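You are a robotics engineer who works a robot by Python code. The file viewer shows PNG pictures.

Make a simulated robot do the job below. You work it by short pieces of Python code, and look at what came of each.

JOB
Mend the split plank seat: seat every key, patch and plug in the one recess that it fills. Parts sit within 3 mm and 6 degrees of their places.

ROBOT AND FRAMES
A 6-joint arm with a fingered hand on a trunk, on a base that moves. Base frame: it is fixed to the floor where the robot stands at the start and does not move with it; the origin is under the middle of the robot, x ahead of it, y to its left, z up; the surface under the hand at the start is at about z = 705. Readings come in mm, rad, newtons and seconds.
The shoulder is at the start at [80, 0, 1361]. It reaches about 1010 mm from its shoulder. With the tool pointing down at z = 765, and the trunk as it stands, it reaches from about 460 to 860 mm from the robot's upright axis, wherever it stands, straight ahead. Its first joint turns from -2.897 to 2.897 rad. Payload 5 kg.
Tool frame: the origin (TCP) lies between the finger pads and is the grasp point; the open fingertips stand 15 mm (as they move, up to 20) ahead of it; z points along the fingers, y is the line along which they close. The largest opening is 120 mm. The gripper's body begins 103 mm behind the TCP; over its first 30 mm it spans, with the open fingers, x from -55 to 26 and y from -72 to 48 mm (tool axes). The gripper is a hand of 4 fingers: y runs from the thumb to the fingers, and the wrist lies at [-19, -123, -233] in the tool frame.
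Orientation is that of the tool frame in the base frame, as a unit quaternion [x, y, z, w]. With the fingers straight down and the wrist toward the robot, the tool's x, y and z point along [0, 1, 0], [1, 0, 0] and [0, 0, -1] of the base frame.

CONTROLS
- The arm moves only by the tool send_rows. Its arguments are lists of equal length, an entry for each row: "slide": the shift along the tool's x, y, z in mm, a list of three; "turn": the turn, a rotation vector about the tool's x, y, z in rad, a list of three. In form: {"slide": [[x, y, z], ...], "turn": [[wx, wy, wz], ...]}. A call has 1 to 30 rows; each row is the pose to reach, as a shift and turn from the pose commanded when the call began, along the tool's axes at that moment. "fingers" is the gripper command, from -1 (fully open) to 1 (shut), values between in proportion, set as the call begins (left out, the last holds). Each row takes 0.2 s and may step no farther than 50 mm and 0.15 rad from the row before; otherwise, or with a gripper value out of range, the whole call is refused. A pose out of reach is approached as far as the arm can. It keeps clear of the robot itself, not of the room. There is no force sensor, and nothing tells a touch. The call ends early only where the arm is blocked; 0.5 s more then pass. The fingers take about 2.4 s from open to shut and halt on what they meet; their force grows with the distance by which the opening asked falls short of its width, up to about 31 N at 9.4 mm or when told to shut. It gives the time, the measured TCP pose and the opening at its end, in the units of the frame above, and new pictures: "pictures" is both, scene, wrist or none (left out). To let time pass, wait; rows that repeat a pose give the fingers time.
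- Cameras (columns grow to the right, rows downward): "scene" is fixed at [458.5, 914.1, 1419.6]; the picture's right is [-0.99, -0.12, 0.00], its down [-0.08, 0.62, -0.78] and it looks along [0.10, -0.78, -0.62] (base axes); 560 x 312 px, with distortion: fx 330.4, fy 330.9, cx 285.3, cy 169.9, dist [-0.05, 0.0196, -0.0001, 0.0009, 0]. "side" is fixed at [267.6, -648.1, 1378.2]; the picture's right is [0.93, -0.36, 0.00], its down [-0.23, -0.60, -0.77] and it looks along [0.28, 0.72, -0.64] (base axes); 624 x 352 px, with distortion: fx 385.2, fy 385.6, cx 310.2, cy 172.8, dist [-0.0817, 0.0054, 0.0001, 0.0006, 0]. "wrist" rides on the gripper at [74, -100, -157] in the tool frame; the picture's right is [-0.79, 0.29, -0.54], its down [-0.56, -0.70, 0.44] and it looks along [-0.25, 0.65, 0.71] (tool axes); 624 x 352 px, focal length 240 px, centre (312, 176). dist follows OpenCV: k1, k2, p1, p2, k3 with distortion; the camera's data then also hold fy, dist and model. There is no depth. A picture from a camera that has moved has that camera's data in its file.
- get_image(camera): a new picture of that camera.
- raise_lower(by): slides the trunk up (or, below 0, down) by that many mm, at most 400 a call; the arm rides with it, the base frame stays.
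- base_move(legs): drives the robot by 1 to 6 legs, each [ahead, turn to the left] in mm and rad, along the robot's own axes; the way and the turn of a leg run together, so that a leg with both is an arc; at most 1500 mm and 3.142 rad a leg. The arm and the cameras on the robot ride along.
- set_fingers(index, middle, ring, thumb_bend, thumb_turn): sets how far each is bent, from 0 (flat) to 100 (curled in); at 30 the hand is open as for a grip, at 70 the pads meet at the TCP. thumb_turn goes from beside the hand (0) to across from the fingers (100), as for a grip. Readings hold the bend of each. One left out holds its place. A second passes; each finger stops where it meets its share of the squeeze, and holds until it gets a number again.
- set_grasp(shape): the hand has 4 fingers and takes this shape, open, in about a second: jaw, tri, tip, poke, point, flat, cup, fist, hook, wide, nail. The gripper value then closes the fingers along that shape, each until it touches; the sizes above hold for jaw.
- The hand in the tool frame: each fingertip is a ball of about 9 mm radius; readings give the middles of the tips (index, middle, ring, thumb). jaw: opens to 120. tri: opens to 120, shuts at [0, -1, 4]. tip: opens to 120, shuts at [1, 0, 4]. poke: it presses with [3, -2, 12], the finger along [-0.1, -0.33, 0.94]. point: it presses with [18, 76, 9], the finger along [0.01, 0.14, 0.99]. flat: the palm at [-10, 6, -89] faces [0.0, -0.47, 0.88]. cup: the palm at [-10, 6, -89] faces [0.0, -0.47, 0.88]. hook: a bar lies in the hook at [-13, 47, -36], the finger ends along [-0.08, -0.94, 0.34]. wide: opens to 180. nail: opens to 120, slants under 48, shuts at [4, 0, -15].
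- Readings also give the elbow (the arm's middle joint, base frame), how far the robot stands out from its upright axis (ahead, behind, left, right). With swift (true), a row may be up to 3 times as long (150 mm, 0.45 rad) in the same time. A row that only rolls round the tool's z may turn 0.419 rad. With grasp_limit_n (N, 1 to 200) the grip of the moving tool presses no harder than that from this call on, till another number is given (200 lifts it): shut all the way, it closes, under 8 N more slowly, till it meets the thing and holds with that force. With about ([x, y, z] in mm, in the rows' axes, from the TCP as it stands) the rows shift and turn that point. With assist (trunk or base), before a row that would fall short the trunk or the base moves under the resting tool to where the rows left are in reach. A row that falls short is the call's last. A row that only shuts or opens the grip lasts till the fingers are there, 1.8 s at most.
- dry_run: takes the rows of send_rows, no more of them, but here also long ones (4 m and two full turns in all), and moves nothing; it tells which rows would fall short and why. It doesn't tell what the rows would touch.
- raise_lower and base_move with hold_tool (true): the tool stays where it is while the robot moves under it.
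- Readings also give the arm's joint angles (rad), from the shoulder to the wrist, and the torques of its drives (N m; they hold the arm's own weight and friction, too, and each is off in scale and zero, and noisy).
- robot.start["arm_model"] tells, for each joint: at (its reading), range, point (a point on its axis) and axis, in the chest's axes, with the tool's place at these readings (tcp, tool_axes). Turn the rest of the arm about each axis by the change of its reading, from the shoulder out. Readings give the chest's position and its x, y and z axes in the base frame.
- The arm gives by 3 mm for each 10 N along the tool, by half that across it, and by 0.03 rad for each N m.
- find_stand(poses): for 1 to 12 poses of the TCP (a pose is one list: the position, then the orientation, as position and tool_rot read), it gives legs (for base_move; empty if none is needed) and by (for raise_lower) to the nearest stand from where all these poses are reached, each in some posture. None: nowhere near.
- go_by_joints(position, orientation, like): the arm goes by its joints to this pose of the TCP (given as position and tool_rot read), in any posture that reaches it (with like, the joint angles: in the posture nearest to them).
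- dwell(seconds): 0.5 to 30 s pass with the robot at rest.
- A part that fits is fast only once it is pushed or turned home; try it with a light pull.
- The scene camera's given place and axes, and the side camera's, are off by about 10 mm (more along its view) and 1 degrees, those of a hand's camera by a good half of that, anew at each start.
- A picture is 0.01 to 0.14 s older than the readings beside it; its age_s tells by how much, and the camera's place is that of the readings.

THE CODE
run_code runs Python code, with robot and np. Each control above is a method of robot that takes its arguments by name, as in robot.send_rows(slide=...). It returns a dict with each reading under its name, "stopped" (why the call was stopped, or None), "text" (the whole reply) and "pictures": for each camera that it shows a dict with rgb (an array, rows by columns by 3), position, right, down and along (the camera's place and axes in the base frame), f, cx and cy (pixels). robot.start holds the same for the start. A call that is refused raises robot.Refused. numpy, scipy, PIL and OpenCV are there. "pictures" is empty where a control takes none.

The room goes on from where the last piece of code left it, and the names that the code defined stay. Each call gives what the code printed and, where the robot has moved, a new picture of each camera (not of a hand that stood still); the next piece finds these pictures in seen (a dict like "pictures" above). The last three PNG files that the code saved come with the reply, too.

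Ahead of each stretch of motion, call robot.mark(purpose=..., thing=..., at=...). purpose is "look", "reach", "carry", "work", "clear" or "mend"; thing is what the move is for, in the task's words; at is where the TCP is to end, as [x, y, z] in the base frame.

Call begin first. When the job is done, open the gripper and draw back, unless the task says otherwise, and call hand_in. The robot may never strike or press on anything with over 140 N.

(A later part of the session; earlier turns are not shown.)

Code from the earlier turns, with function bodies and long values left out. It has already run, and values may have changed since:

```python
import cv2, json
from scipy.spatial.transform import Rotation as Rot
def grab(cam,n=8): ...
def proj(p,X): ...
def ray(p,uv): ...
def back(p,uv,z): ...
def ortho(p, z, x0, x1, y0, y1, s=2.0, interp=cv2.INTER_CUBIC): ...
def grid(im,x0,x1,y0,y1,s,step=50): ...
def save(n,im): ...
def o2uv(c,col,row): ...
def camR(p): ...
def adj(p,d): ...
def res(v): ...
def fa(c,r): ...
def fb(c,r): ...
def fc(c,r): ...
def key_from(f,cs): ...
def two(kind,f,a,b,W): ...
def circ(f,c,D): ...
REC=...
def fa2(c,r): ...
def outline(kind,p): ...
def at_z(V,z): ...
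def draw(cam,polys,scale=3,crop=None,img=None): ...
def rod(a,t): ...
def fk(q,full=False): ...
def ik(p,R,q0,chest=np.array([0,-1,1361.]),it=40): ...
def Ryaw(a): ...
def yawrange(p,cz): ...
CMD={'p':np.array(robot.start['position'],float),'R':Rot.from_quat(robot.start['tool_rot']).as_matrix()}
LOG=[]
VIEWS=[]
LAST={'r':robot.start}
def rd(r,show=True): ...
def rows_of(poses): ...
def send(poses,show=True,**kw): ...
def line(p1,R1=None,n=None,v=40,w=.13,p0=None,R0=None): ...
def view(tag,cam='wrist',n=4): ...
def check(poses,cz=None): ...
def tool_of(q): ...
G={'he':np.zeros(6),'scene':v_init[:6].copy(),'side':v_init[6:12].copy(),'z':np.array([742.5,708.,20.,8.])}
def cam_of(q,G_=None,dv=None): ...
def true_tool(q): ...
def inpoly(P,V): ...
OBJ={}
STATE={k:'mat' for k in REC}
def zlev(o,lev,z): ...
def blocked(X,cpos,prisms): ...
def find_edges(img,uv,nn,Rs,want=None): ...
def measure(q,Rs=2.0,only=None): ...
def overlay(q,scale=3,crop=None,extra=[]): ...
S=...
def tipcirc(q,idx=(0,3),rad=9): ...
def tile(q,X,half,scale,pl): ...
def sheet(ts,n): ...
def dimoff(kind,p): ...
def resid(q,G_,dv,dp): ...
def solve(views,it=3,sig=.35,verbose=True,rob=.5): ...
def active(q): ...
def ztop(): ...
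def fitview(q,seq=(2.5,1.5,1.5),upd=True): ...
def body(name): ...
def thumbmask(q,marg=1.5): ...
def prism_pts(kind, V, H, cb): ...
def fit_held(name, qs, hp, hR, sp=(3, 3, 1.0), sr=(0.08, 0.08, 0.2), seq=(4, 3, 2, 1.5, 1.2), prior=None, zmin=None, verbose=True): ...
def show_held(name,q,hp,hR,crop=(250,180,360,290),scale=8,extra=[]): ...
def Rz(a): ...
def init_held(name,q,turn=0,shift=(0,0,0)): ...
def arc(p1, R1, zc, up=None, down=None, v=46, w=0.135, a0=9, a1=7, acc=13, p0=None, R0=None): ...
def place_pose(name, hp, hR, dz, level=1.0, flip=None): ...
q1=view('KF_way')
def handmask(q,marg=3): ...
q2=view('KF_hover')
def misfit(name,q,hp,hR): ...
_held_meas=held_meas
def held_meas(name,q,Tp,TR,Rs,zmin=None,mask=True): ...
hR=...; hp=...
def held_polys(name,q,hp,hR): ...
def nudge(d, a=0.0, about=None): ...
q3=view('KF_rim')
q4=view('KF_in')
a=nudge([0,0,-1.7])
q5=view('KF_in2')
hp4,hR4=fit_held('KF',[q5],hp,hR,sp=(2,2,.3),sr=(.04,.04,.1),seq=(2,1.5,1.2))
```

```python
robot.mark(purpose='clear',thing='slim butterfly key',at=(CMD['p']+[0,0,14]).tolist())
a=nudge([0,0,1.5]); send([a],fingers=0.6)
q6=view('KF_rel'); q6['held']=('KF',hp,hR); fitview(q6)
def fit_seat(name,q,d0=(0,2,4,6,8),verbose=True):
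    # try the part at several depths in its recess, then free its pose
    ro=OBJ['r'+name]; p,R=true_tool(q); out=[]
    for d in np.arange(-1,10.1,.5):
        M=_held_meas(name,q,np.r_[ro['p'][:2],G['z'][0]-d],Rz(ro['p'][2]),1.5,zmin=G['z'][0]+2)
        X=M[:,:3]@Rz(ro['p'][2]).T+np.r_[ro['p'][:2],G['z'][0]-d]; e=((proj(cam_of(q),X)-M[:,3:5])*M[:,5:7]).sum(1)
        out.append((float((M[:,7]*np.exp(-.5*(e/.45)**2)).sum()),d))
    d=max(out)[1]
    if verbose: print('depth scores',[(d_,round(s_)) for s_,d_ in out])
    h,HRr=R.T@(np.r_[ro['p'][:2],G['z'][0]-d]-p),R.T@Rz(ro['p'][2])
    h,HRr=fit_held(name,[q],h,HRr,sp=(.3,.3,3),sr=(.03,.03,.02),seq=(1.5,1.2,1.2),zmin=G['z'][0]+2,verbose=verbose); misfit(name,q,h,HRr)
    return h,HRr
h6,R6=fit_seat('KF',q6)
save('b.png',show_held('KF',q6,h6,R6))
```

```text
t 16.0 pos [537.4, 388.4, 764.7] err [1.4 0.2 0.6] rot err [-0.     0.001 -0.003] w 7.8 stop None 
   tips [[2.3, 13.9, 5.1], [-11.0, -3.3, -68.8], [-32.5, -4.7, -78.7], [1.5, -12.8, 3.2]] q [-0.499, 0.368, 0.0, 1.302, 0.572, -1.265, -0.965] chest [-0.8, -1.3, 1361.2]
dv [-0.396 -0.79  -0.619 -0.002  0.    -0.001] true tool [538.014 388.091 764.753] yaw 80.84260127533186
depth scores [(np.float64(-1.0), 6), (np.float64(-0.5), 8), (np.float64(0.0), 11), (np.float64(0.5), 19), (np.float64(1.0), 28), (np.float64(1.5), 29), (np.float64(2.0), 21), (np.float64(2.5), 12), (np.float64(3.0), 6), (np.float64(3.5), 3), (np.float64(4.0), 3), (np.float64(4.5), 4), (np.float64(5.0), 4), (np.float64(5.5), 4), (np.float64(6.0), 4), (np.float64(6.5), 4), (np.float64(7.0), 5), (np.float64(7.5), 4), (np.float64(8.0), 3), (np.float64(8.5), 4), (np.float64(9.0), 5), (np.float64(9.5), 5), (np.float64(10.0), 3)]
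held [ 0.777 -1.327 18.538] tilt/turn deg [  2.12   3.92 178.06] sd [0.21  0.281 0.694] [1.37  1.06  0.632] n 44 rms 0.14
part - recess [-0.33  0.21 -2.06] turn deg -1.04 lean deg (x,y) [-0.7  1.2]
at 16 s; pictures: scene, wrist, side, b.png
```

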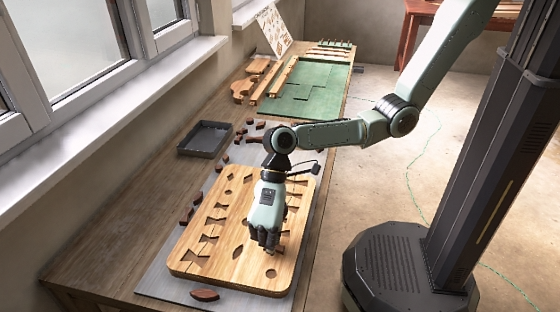

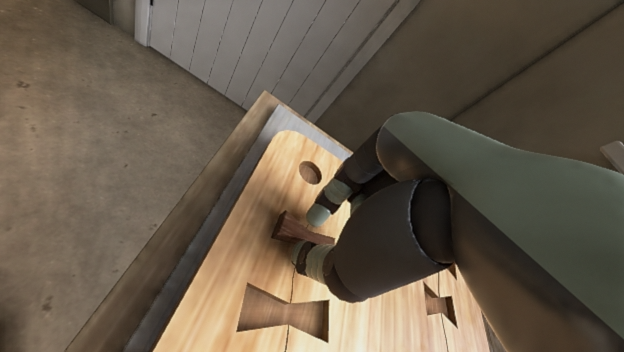

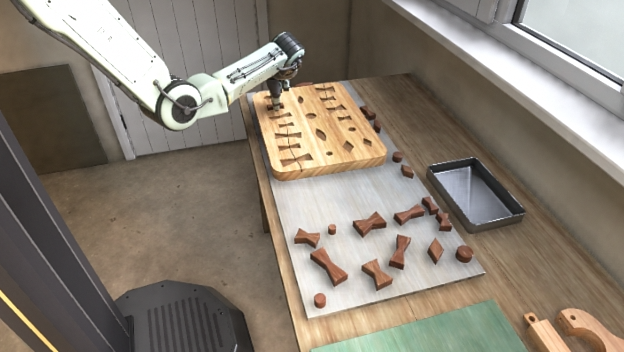

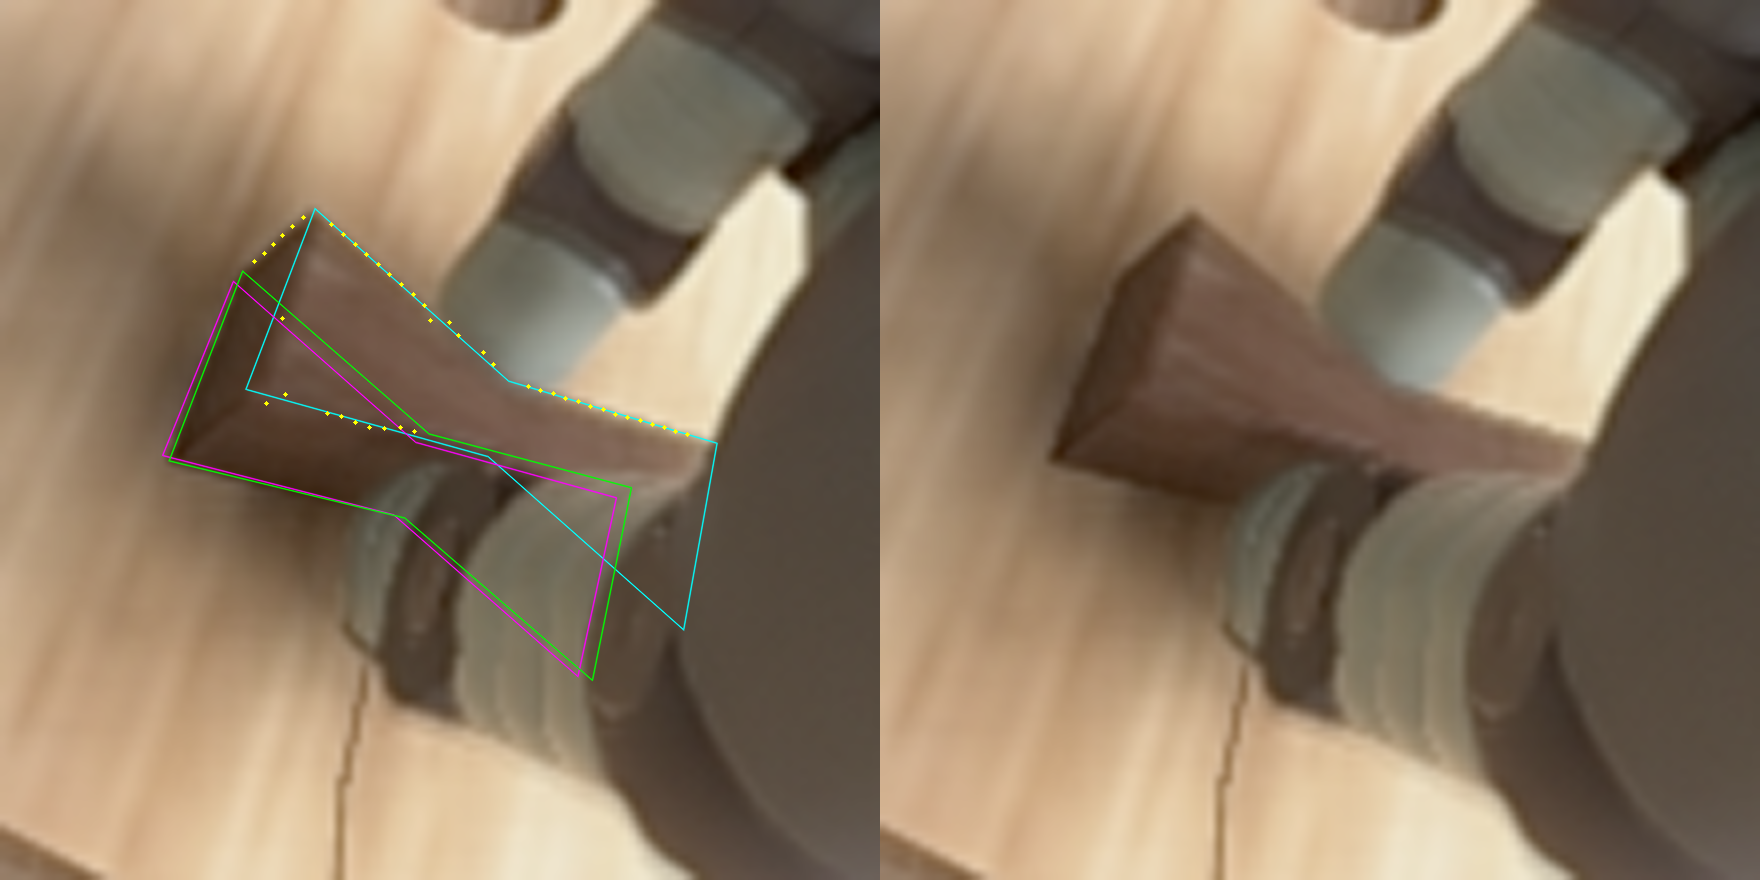

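```python
S[:]=[v for v in S if v is not q6]
def view(tag,cam='wrist',n=3,settle=True):
    ims=[];k=0
    while len(ims)<n and k<14:
        p=robot.get_image(camera=cam)['pictures'][cam]; im=p['rgb'].astype(np.float32); k+=1
        if ims and settle:
            a=cv2.GaussianBlur(im.mean(2)/im.mean(),(0,0),1); b=cv2.GaussianBlur(ims[-1].mean(2)/ims[-1].mean(),(0,0),1)
            if (np.abs(a-b)>.09).sum()>12: ims=[]
        ims.append(im)
    st=np.array(ims); m=st.mean((1,2,3),keepdims=True); q=dict(p); q['rgb']=(st*m.mean()/m).mean(0); q['tag']=tag; q['cam']=cam; q['log']=dict(LOG[-1]); q['k']=k
    VIEWS.append(q); return q
def tips_for(w): return [[0.5,w/2+9,4.3],[-11,-4,-60],[-33,-8,-67],[0,-w/2-10.5,4.0]]
q6=view('KF_rel'); print(q6['k']); q6['log']['fingertips']=tips_for(22); q6['held']=('KF',hp,hR); fitview(q6)
h6,R6=fit_seat('KF',q6)
save('b.png',show_held('KF',q6,h6,R6))
# depth of the empty recesses: foot of the far walls
def rec_depth(q):
    c=cam_of(q); mask=handmask(q); img=q['rgb'].astype(np.float32); out={}
    for n in active(q):
        o=OBJ[n]
        if o['type']!='rec' or o['kind'] not in('key','dia'): continue
        V=outline(o['kind'],o['p']); ds=np.arange(0,14.01,.25)
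        for i in range(len(V)):
            a,b=V[i],V[(i+1)%len(V)]; e=b-a; no=np.array([e[1],-e[0]])/np.linalg.norm(e)
            X=np.array([[np.r_[a+e*t,G['z'][0]-d] for t in np.linspace(.35,.65,7)] for d in ds]); u=proj(c,X)
            if (c['position'][:2]-a)@no>0 or u.min()<3 or u[...,0].max()>620 or u[...,1].max()>348 or mask[u[...,1].astype(int),u[...,0].astype(int)].any(): continue
            t=u[0,-1]-u[0,0]; t/=np.linalg.norm(t); dd=u[-1,3]-u[0,3]; px=abs(t[0]*dd[1]-t[1]*dd[0])/14
            if px<.4: continue
            pr=cv2.remap(img.mean(2),u[...,0].astype(np.float32),u[...,1].astype(np.float32),cv2.INTER_CUBIC).mean(1); g=np.abs(np.gradient(pr)); g[ds<3.5]=0
            out[n+str(i)]=(ds[g.argmax()],round(px,2),round(float(g.max()),1))
    return out
for v_ in(q1,q2,q6): print(rec_depth(v_))
```

```text
3
dv [-0.405 -0.519 -0.484 -0.002  0.001 -0.   ] true tool [538.044 388.333 764.7  ] yaw 80.83071958669302
depth scores [(np.float64(-1.0), 7), (np.float64(-0.5), 7), (np.float64(0.0), 8), (np.float64(0.5), 9), (np.float64(1.0), 9), (np.float64(1.5), 11), (np.float64(2.0), 10), (np.float64(2.5), 10), (np.float64(3.0), 9), (np.float64(3.5), 10), (np.float64(4.0), 12), (np.float64(4.5), 14), (np.float64(5.0), 16), (np.float64(5.5), 12), (np.float64(6.0), 10), (np.float64(6.5), 8), (np.float64(7.0), 11), (np.float64(7.5), 20), (np.float64(8.0), 30), (np.float64(8.5), 34), (np.float64(9.0), 26), (np.float64(9.5), 15), (np.float64(10.0), 7)]
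held [ 0.385 -2.062 24.829] tilt/turn deg [  1.55   2.78 177.41] sd [0.245 0.284 0.691] [1.205 1.078 0.584] n 53 rms 0.17
part - recess [-0.13  0.07 -8.47] turn deg -0.37 lean deg (x,y) [-0.3 -0.1]
{'rKB0': (np.float64(8.0), np.float64(0.7), 7.3), 'rKF1': (np.float64(7.75), np.float64(0.48), 1.5), 'rKF2': (np.float64(8.0), np.float64(0.55), 5.6), 'rKC2': (np.float64(8.25), np.float64(0.49), 4.5), 'rKA2': (np.float64(8.5), np.float64(0.42), 1.0)}
{'rKH0': (np.float64(8.25), np.float64(0.81), 8.5), 'rKC0': (np.float64(8.5), np.float64(0.71), 1.7), 'rKC2': (np.float64(8.25), np.float64(0.4), 1.7)}
{'rKH0': (np.float64(8.25), np.float64(0.84), 8.2), 'rKC2': (np.float64(8.25), np.float64(0.42), 1.8)}
at 17 s; pictures: b.png
```

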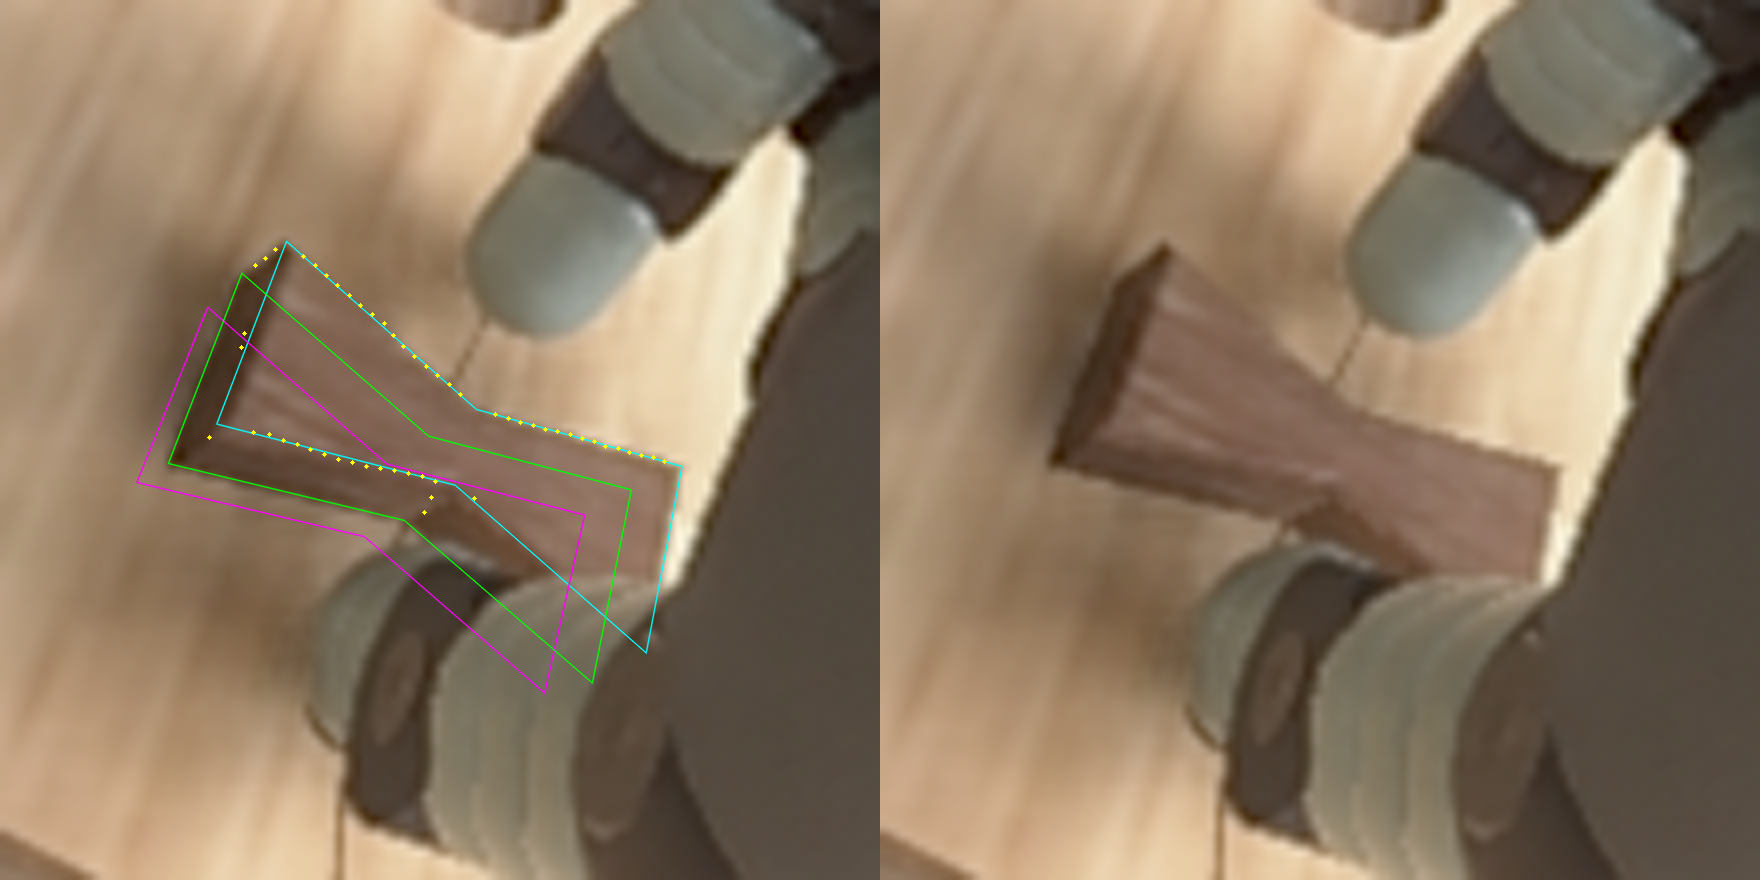

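```python
G['z'][3]=8.2
base=CMD['p'].copy(); R_=CMD['R'].copy(); Z=lambda z:(np.r_[base[:2],z],R_)
robot.mark(purpose='work',thing='slim butterfly key: press it home',at=[*base[:2],772])
send([Z(773),Z(782)],show=False)
send([Z(782),Z(780),Z(776),Z(772),Z(768),Z(765)],fingers=1); print(LAST['r']['joint torques'])
q7=view('KF_press'); q7['held']=('KF',h6+[0,0,8],R6); fitview(q7); h7,R7=fit_seat('KF',q7,verbose=False)
save('b.png',show_held('KF',q7,h7,R7))
```

```text
t 19.9 pos [537.5, 388.8, 769.6] err [1.5 0.6 4.6] rot err [ 0.005 -0.005 -0.003] w 0.0 stop None 
   tips [[3.0, 4.4, 5.2], [-11.5, -2.2, -69.1], [-32.4, -6.2, -76.4], [0.1, -7.9, 3.0]] q [-0.501, 0.368, 0.0, 1.314, 0.572, -1.272, -0.958] chest [-1.0, -0.5, 1361.0]
[-0.3, 16.46, -0.3, 5.86, 0.34, 0.43, 0.0]
dv [-0.275  0.244 -0.633 -0.002  0.003  0.   ] true tool [538.246 388.797 770.812] yaw 80.78548298190131
part - recess [-0.08  0.1  -9.08] turn deg -0.33 lean deg (x,y) [-0.   0.9]
at 20 s; pictures: scene, wrist, side, b.png
```

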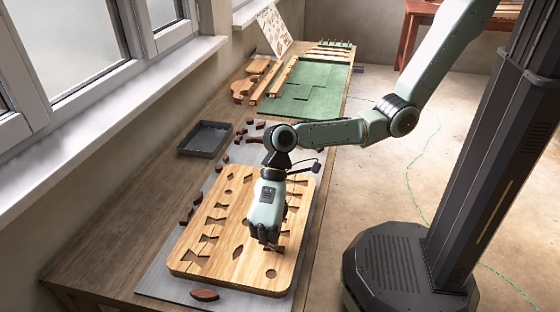

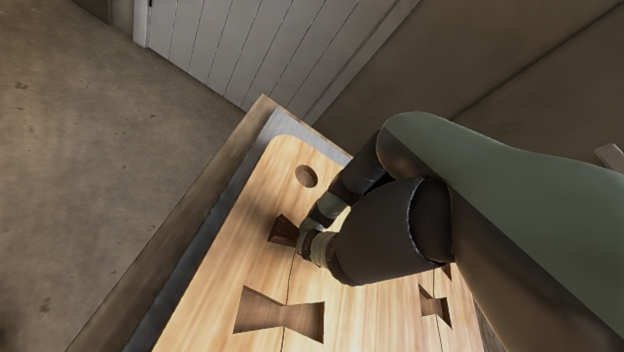

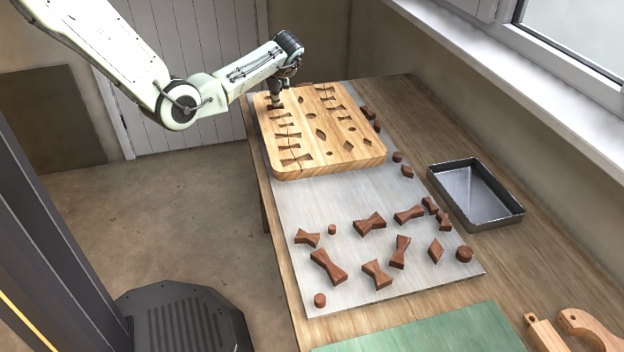

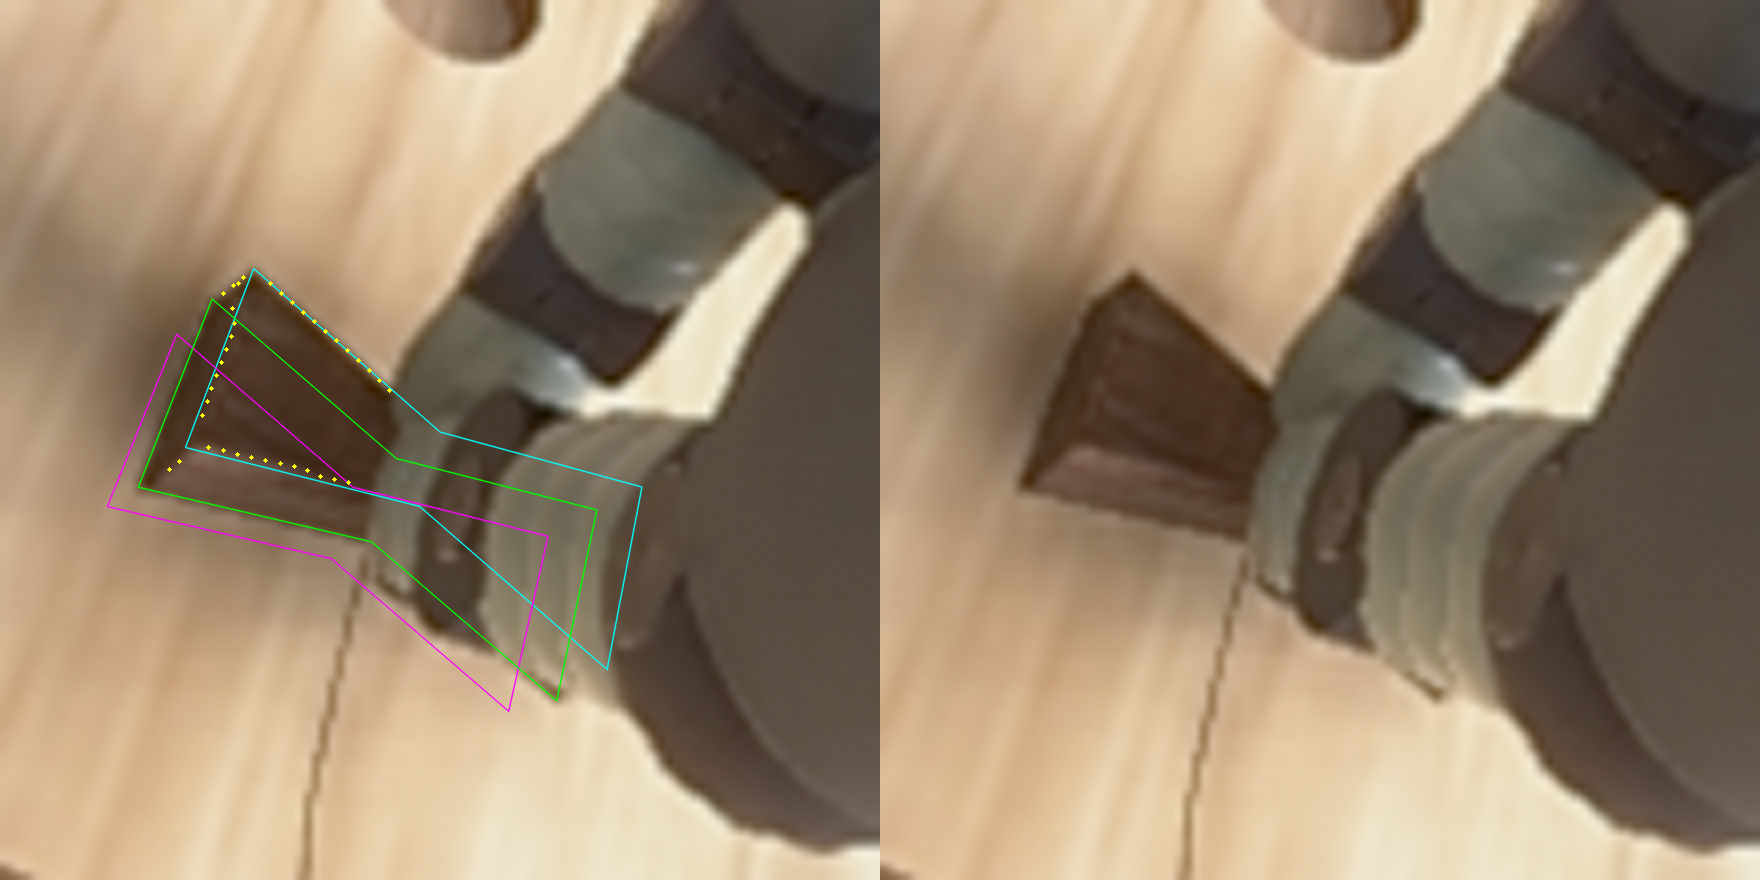

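```python
robot.mark(purpose='work',thing='slim butterfly key: light pull',at=[*base[:2],768])
send([Z(772),Z(773),Z(773),Z(771),Z(767),Z(764.5)],fingers=0.68); print(LAST['r']['joint torques'])
send([Z(764.5)],fingers=1,grasp_limit_n=6)
send([Z(766.5),Z(768.5)]); print(LAST['r']['joint torques'])
q8=view('KF_pull'); q8['held']=('KF',h6,R6); fitview(q8); h8,R8=fit_seat('KF',q8,verbose=False)
save('b.png',show_held('KF',q8,h8,R8))
```

```text
t 21.4 pos [537.3, 387.5, 766.4] err [ 1.3 -0.7  1.9] rot err [ 0.001 -0.001 -0.003] w 18.5 stop None 
   tips [[0.2, 18.7, 4.4], [-11.0, -4.1, -55.2], [-32.5, -7.9, -65.4], [0.5, -20.0, 3.9]] q [-0.499, 0.368, 0.0, 1.304, 0.572, -1.267, -0.963] chest [-0.7, -0.5, 1360.9]
[0.11, 21.48, 0.63, 9.68, 1.2, 0.62, 0.17]
t 22.7 pos [537.2, 387.5, 766.0] err [ 1.2 -0.7  1.5] rot err [ 0.001 -0.001 -0.003] w 5.6 stop None 
   tips [[2.7, 11.7, 5.1], [-11.3, -3.8, -60.6], [-33.1, -7.5, -71.8], [0.4, -11.8, 4.2]] q [-0.499, 0.368, 0.0, 1.304, 0.572, -1.267, -0.965] chest [-0.7, -0.4, 1360.9]
t 23.6 pos [536.8, 387.8, 769.7] err [ 0.8 -0.4  1.2] rot err [ 0.001 -0.001 -0.003] w 5.2 stop None 
   tips [[2.9, 10.2, 3.9], [-11.1, -3.5, -68.5], [-33.4, -6.9, -76.9], [0.3, -9.4, 2.9]] q [-0.499, 0.367, 0.0, 1.319, 0.571, -1.276, -0.956] chest [-0.6, -0.6, 1360.9]
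[-0.88, 19.77, 0.07, 9.33, 1.32, 0.51, 0.07]
dv [-0.156  0.048 -0.702 -0.001 -0.001 -0.001] true tool [537.428 387.597 769.257] yaw 80.79770887515946
part - recess [-0.19  0.16 -8.73] turn deg -0.57 lean deg (x,y) [-0.5  1.3]
at 24 s; pictures: scene, wrist, side, b.png
```

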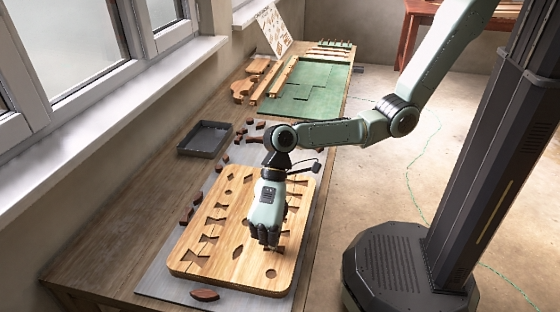

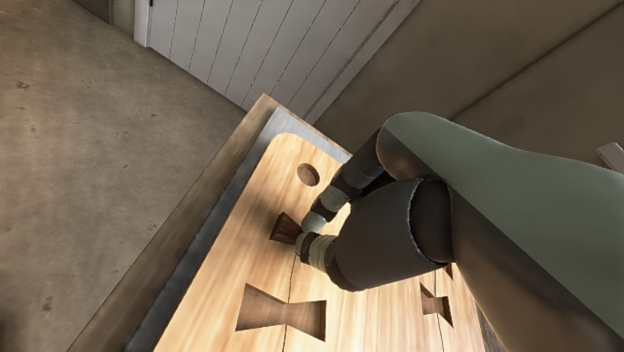

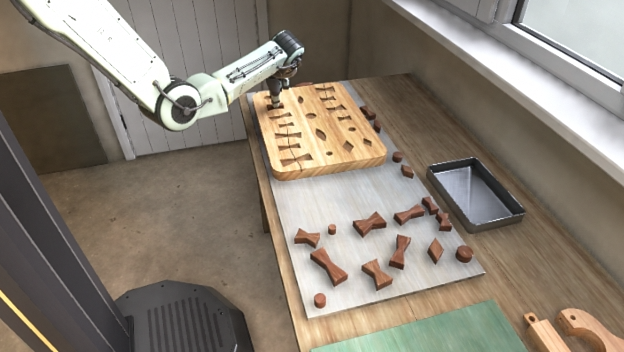

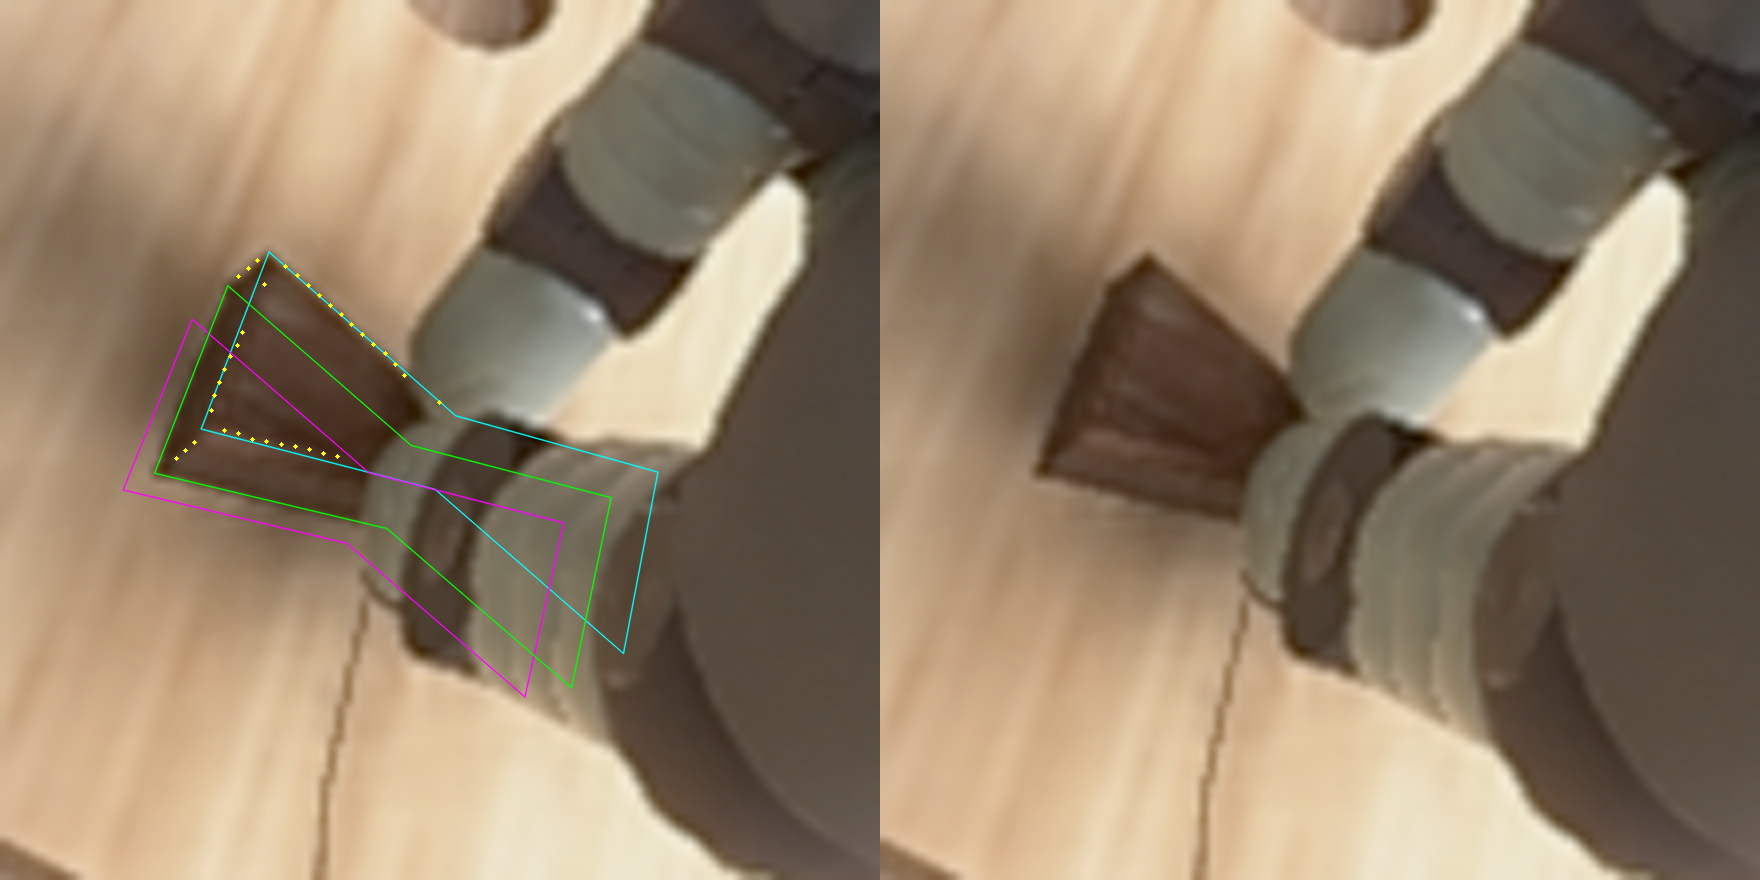

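```python
send([Z(768.5),Z(768.5),Z(767),Z(764),Z(761.2)],fingers=0.68); print(LAST['r']['joint torques'])
send([Z(761.2)],fingers=1,grasp_limit_n=6); print(LAST['r']['joint torques'])
send([Z(763.2),Z(765.2)]); print(LAST['r']['joint torques'])
q8=view('KF_pull'); q8['held']=('KF',h6,R6); fitview(q8); h8,R8=fit_seat('KF',q8,verbose=False)
save('b.png',show_held('KF',q8,h8,R8))
```

```text
t 25.9 pos [537.4, 387.4, 764.5] err [ 1.4 -0.8  3.3] rot err [-0.001 -0.003 -0.005] w 18.3 stop None 
   tips [[1.9, 19.2, 5.0], [-10.8, -4.4, -55.0], [-33.3, -8.8, -66.3], [0.8, -18.7, 4.6]] q [-0.499, 0.37, 0.0, 1.299, 0.571, -1.265, -0.965] chest [-0.9, -0.0, 1360.5]
[-0.34, 18.94, 0.71, 6.64, 0.55, 0.77, -0.03]
t 27.4 pos [538.2, 388.5, 764.9] err [2.2 0.3 3.7] rot err [ 0.004  0.001 -0.003] w 3.6 stop None 
   tips [[1.9, 11.7, 5.8], [-10.6, -4.8, -60.8], [-33.0, -8.3, -71.3], [-0.4, -13.3, 3.0]] q [-0.499, 0.37, 0.0, 1.297, 0.574, -1.262, -0.967] chest [-0.7, 0.1, 1360.4]
[0.68, 17.65, 0.65, 7.09, 0.58, 0.33, -0.15]
t 28.3 pos [538.9, 387.8, 765.6] err [ 2.9 -0.4  0.4] rot err [ 0.004  0.001 -0.003] w 1.4 stop None 
   tips [[1.9, 11.7, 5.8], [-11.0, -4.7, -69.0], [-33.4, -6.0, -78.8], [0.1, -12.8, 3.7]] q [-0.499, 0.368, 0.0, 1.306, 0.572, -1.267, -0.963] chest [-0.4, 0.4, 1360.3]
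[0.35, 20.63, 0.7, 8.89, 1.0, 0.5, 0.02]
dv [-0.046 -0.934 -0.011 -0.001 -0.001  0.   ] true tool [537.981 388.219 766.01 ] yaw 80.82312834153024
part - recess [-0.14  0.08 -8.96] turn deg -0.52 lean deg (x,y) [-0.5  0.5]
at 28 s; pictures: scene, wrist, side, b.png
```

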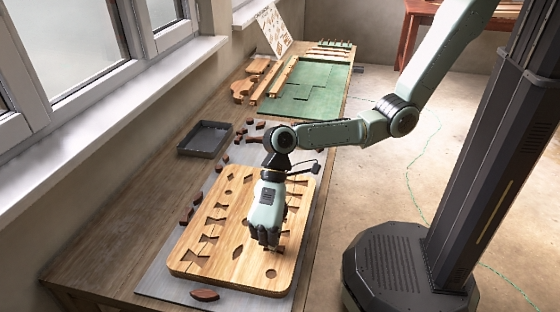

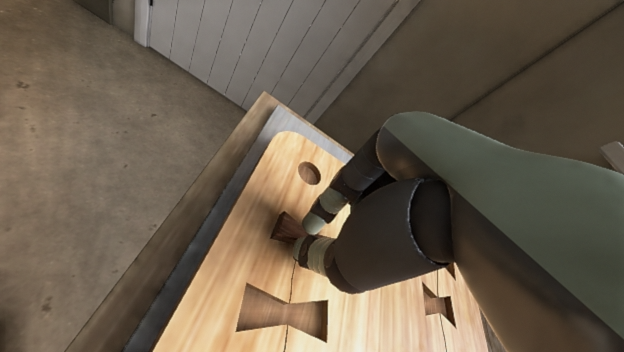

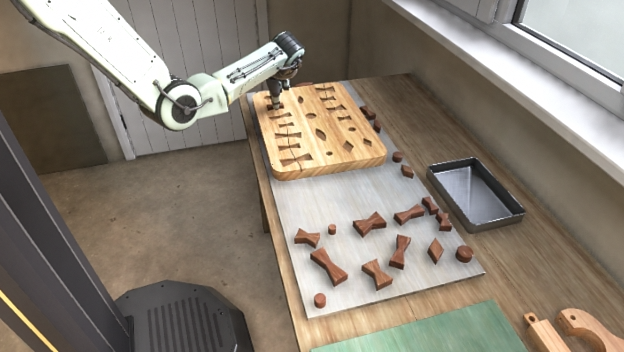

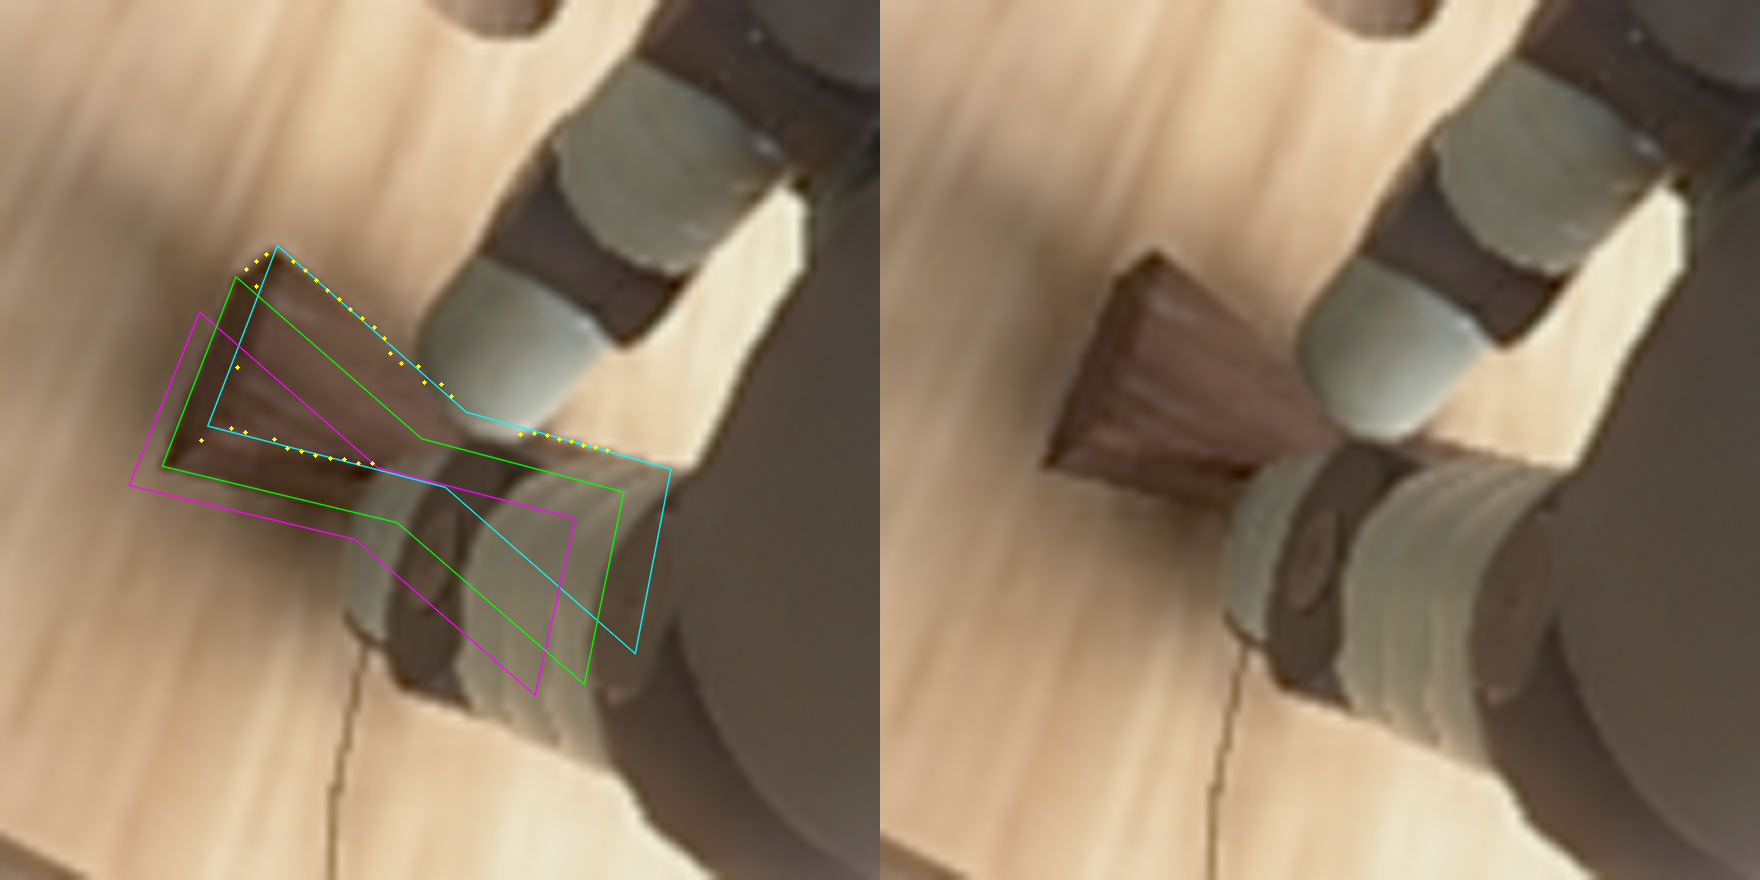

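```python
send([Z(767.7)]); print(LAST['r']['joint torques'])
q8=view('KF_pull'); q8['held']=('KF',h6,R6); fitview(q8); h8,R8=fit_seat('KF',q8,verbose=False)
save('b.png',show_held('KF',q8,h8,R8))
```

```text
t 29.0 pos [538.0, 388.2, 768.5] err [ 2.  -0.   0.8] rot err [ 0.001 -0.003 -0.003] w 3.6 stop None 
   tips [[2.9, 8.4, 5.5], [-11.2, -3.4, -67.9], [-32.8, -4.4, -76.8], [0.0, -10.9, 2.7]] q [-0.499, 0.368, 0.0, 1.312, 0.571, -1.274, -0.958] chest [-0.4, 0.5, 1360.4]
[0.2, 21.13, -0.01, 8.91, 1.02, 0.43, 0.08]
dv [-0.592 -1.198  0.131  0.001 -0.002 -0.001] true tool [537.988 388.307 768.556] yaw 80.85466740801395
part - recess [-0.15  0.11 -9.22] turn deg -0.36 lean deg (x,y) [-0.3  0.6]
at 29 s; pictures: scene, wrist, side, b.png
```

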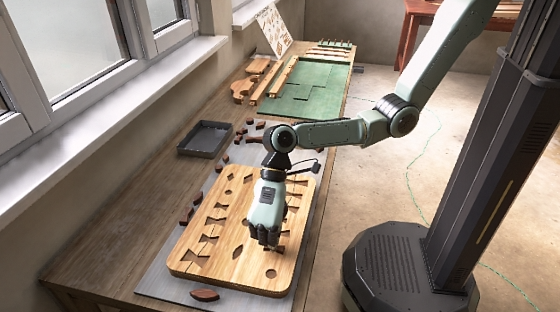

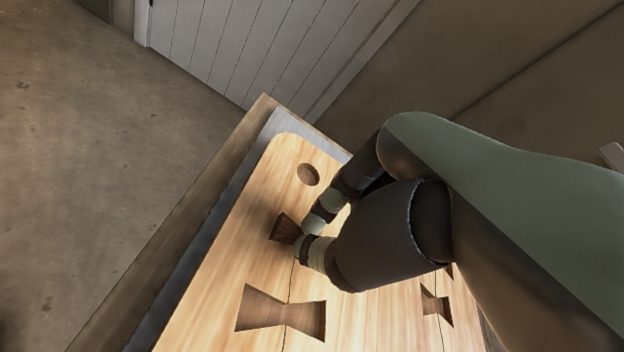

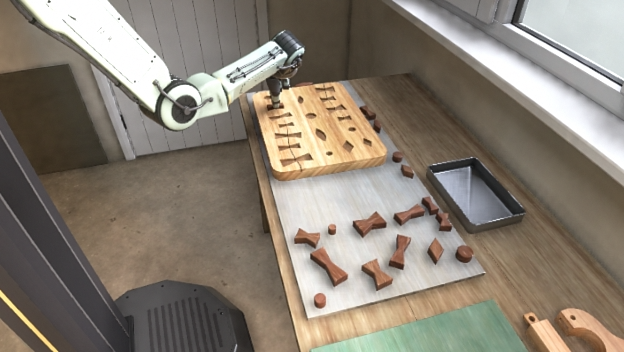

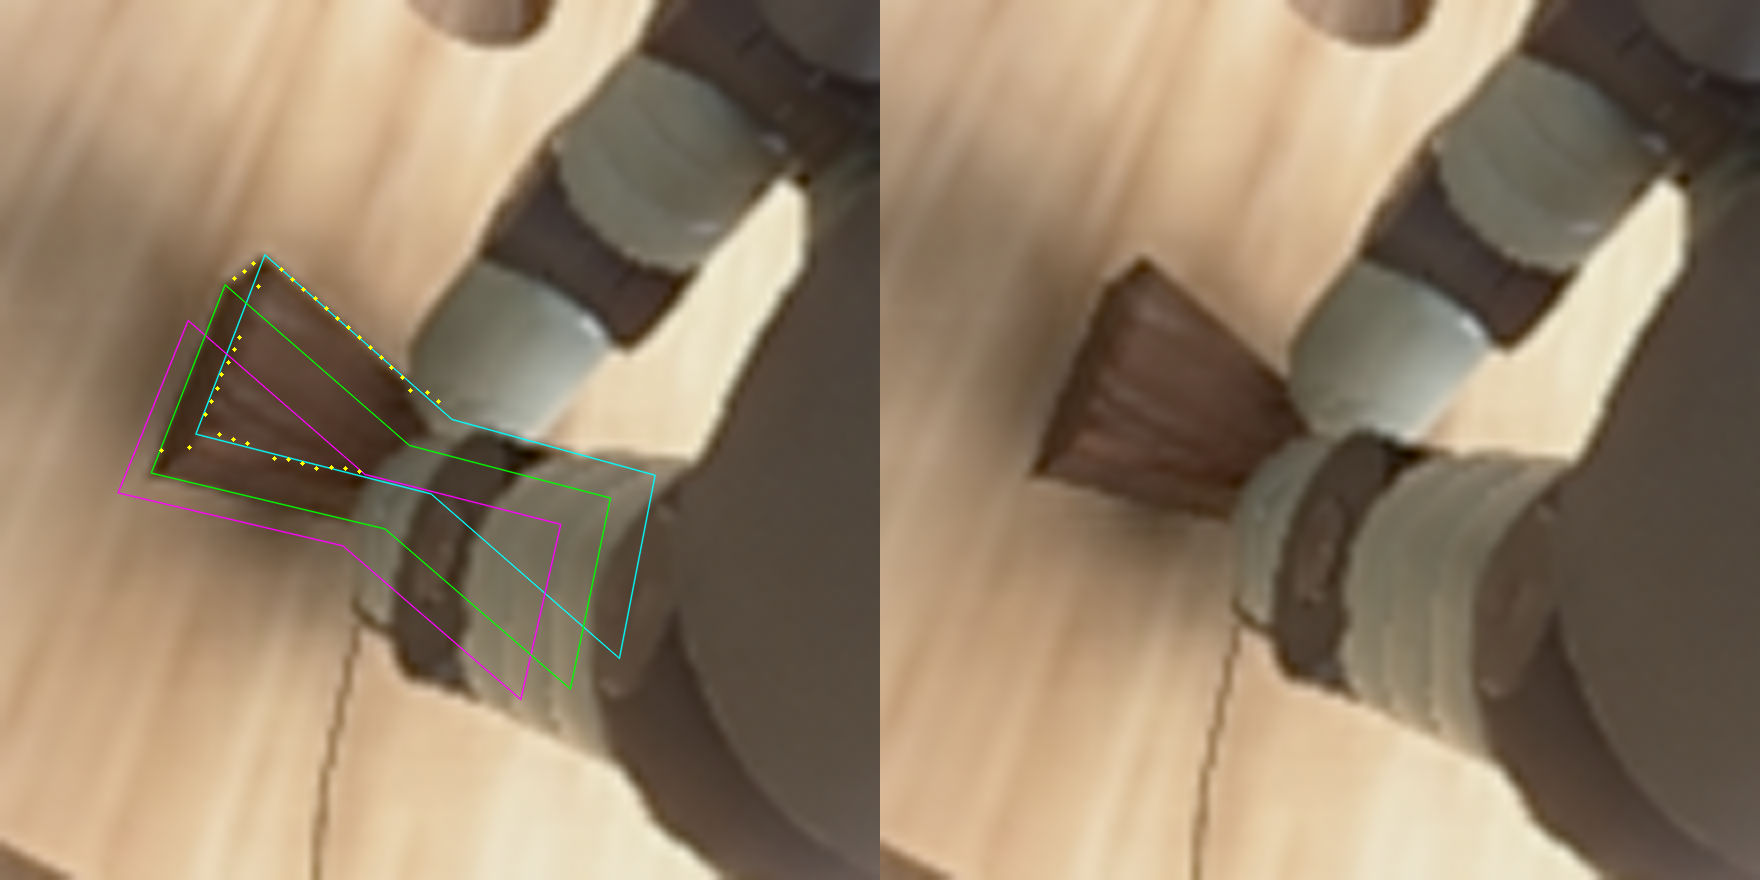

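```python
STATE['KF']='seat'
def add_seat(name):
    ro=OBJ['r'+name]; p=np.r_[ro['p'][:3],OBJ['p'+name]['p'][3:]]; OBJ['s'+name]=dict(kind=ro['kind'],type='seat',name=name,p=p,p0=p.copy()); STATE[name]='seat'
add_seat('KF')
for v_ in VIEWS:
    if v_['tag'] in('KF_in','KF_in2','KF_press','KF_pull'): S[:]=[s for s in S if s is not v_]
def Rtool(yaw,tilt=0,lean=0):
    # tilt: wrist toward tool +x (turn about the pinch axis); lean: wrist toward tool +y
    return Ryaw(np.radians(yaw))@Rot.from_rotvec([0,-np.radians(tilt),0]).as_matrix()@Rot.from_rotvec([np.radians(lean),0,0]).as_matrix()
print(Rtool(0,10)@[0,0,-1],Rtool(0,0,10)@[0,0,-1])
QREF=np.array([0,.35,0,1.4,0,-1.3,0])
def reach(p,yaw,cz,tilt=0,lean=0):
    az=np.degrees(np.arctan2(p[1],p[0]-80)); q=QREF.copy(); q[0]=-np.radians(az)
    for y in np.linspace(az,yaw,max(2,int(abs(yaw-az)/25)+2)): q,e,m=ik(np.array(p,float),Rtool(y,tilt,lean),q,np.array([0,-1,cz]),it=25)
    return (min(m,q[3]-.3+.05) if e<1e-3 else -1),q
def grasp_opts(k):
    o=OBJ['p'+k]; th=np.degrees(o['p'][2]); tr=np.degrees(OBJ['r'+k]['p'][2]); offs=[90]
    if o['kind']=='dia': a=np.degrees(np.arctan2(o['p'][4],o['p'][3])); offs=[90-a,90+a]
    out=[]
    for of in offs:
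        for y0 in(th+of+180*np.arange(-3,3)):
            for y1 in(tr+of+180*np.arange(-3,3)):
                if abs(y0)<125 and abs(y1)<125: out.append((y0,y1))
    return out
for k in REC:
    if k=='KF': continue
    o=OBJ['p'+k]; r_=OBJ['r'+k]
    opts=grasp_opts(k) if o['kind']!='circ' else [(0,20)]
    print(k,o['p'][:2].round(),r_['p'][:2].round())
    for y0,y1 in opts:
        row=[]
        for cz in(1360,1300,1240,1180,1120):
            row.append(min(reach([*o['p'][:2],736],y0,cz)[0],reach([*o['p'][:2],775],y0,cz)[0],reach([*r_['p'][:2],765],y1,cz)[0],reach([*r_['p'][:2],795],y1,cz)[0]))
        if max(row)>-.1: print('    ',round(y0),round(y1),np.round(row,2))
```

```text
[0.    0.174 0.985] [0.174 0.    0.985]
KD [ 595. -141.] [729. 442.]
     -82 77 [-1.   -1.   -1.   -0.01 -0.12]
KH [ 451. -128.] [713. 378.]
     51 87 [-1.   -1.   -0.03 -0.16 -0.27]
KG [ 546. -266.] [714. 313.]
     7 94 [-1.   -1.    0.35  0.21  0.07]
KB [ 757. -198.] [714. 253.]
     -23 -99 [-1.   -1.   -1.   -1.   -0.08]
     -23 81 [0.27 0.55 0.42 0.31 0.2 ]
KC [ 696. -148.] [537. 333.]
     -84 -85 [ 0.02 -0.14 -0.26 -0.37 -0.47]
     -84 95 [ 0.47  0.33  0.21  0.09 -0.02]
     96 95 [-1.   -1.   -1.   -0.   -0.11]
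KA [ 758. -140.] [538. 282.]
     -3 -94 [-0.06 -0.21 -0.34 -0.45 -0.54]
     -3 86 [ 0.47  0.33  0.2   0.08 -0.04]
KE [ 620. -233.] [526. 228.]
     -43 73 [ 0.5   0.35  0.21  0.07 -0.06]
KJ [813. 285.] [512. 174.]
     5 82 [-1.    0.21  0.07 -0.05 -0.17]
KI [ 465. -212.] [511. 114.]
     13 -90 [-0.09 -0.22 -0.34 -0.44 -0.52]
     13 90 [ 0.2   0.07 -0.06 -0.17 -0.27]
D1 [775. -12.] [721. 116.]
     -15 -27 [0.72 0.58 0.44 0.31 0.18]
     42 30 [0.33 0.64 0.53 0.39 0.26]
D2 [ 691. -260.] [662. 117.]
     -60 -43 [0.51 0.37 0.24 0.12 0.01]
     -5 11 [0.81 0.64 0.48 0.32 0.17]
L1 [804. 209.] [628. 408.]
     -13 -14 [0.11 0.54 0.41 0.29 0.18]
L2 [680. 526.] [614. 198.]
C1 [ 511. -124.] [602. 107.]
     0 20 [0.62 0.48 0.36 0.2  0.01]
C2 [ 419. -279.] [709. 190.]
     0 20 [ 0.56  0.4   0.25  0.09 -0.07]
C3 [782.  51.] [533. 460.]
     0 20 [0.7  0.64 0.49 0.35 0.22]
C4 [ 743. -290.] [624. 303.]
     0 20 [0.37 0.67 0.51 0.36 0.21]
at 29 s; pictures: none, as the robot has not moved
```

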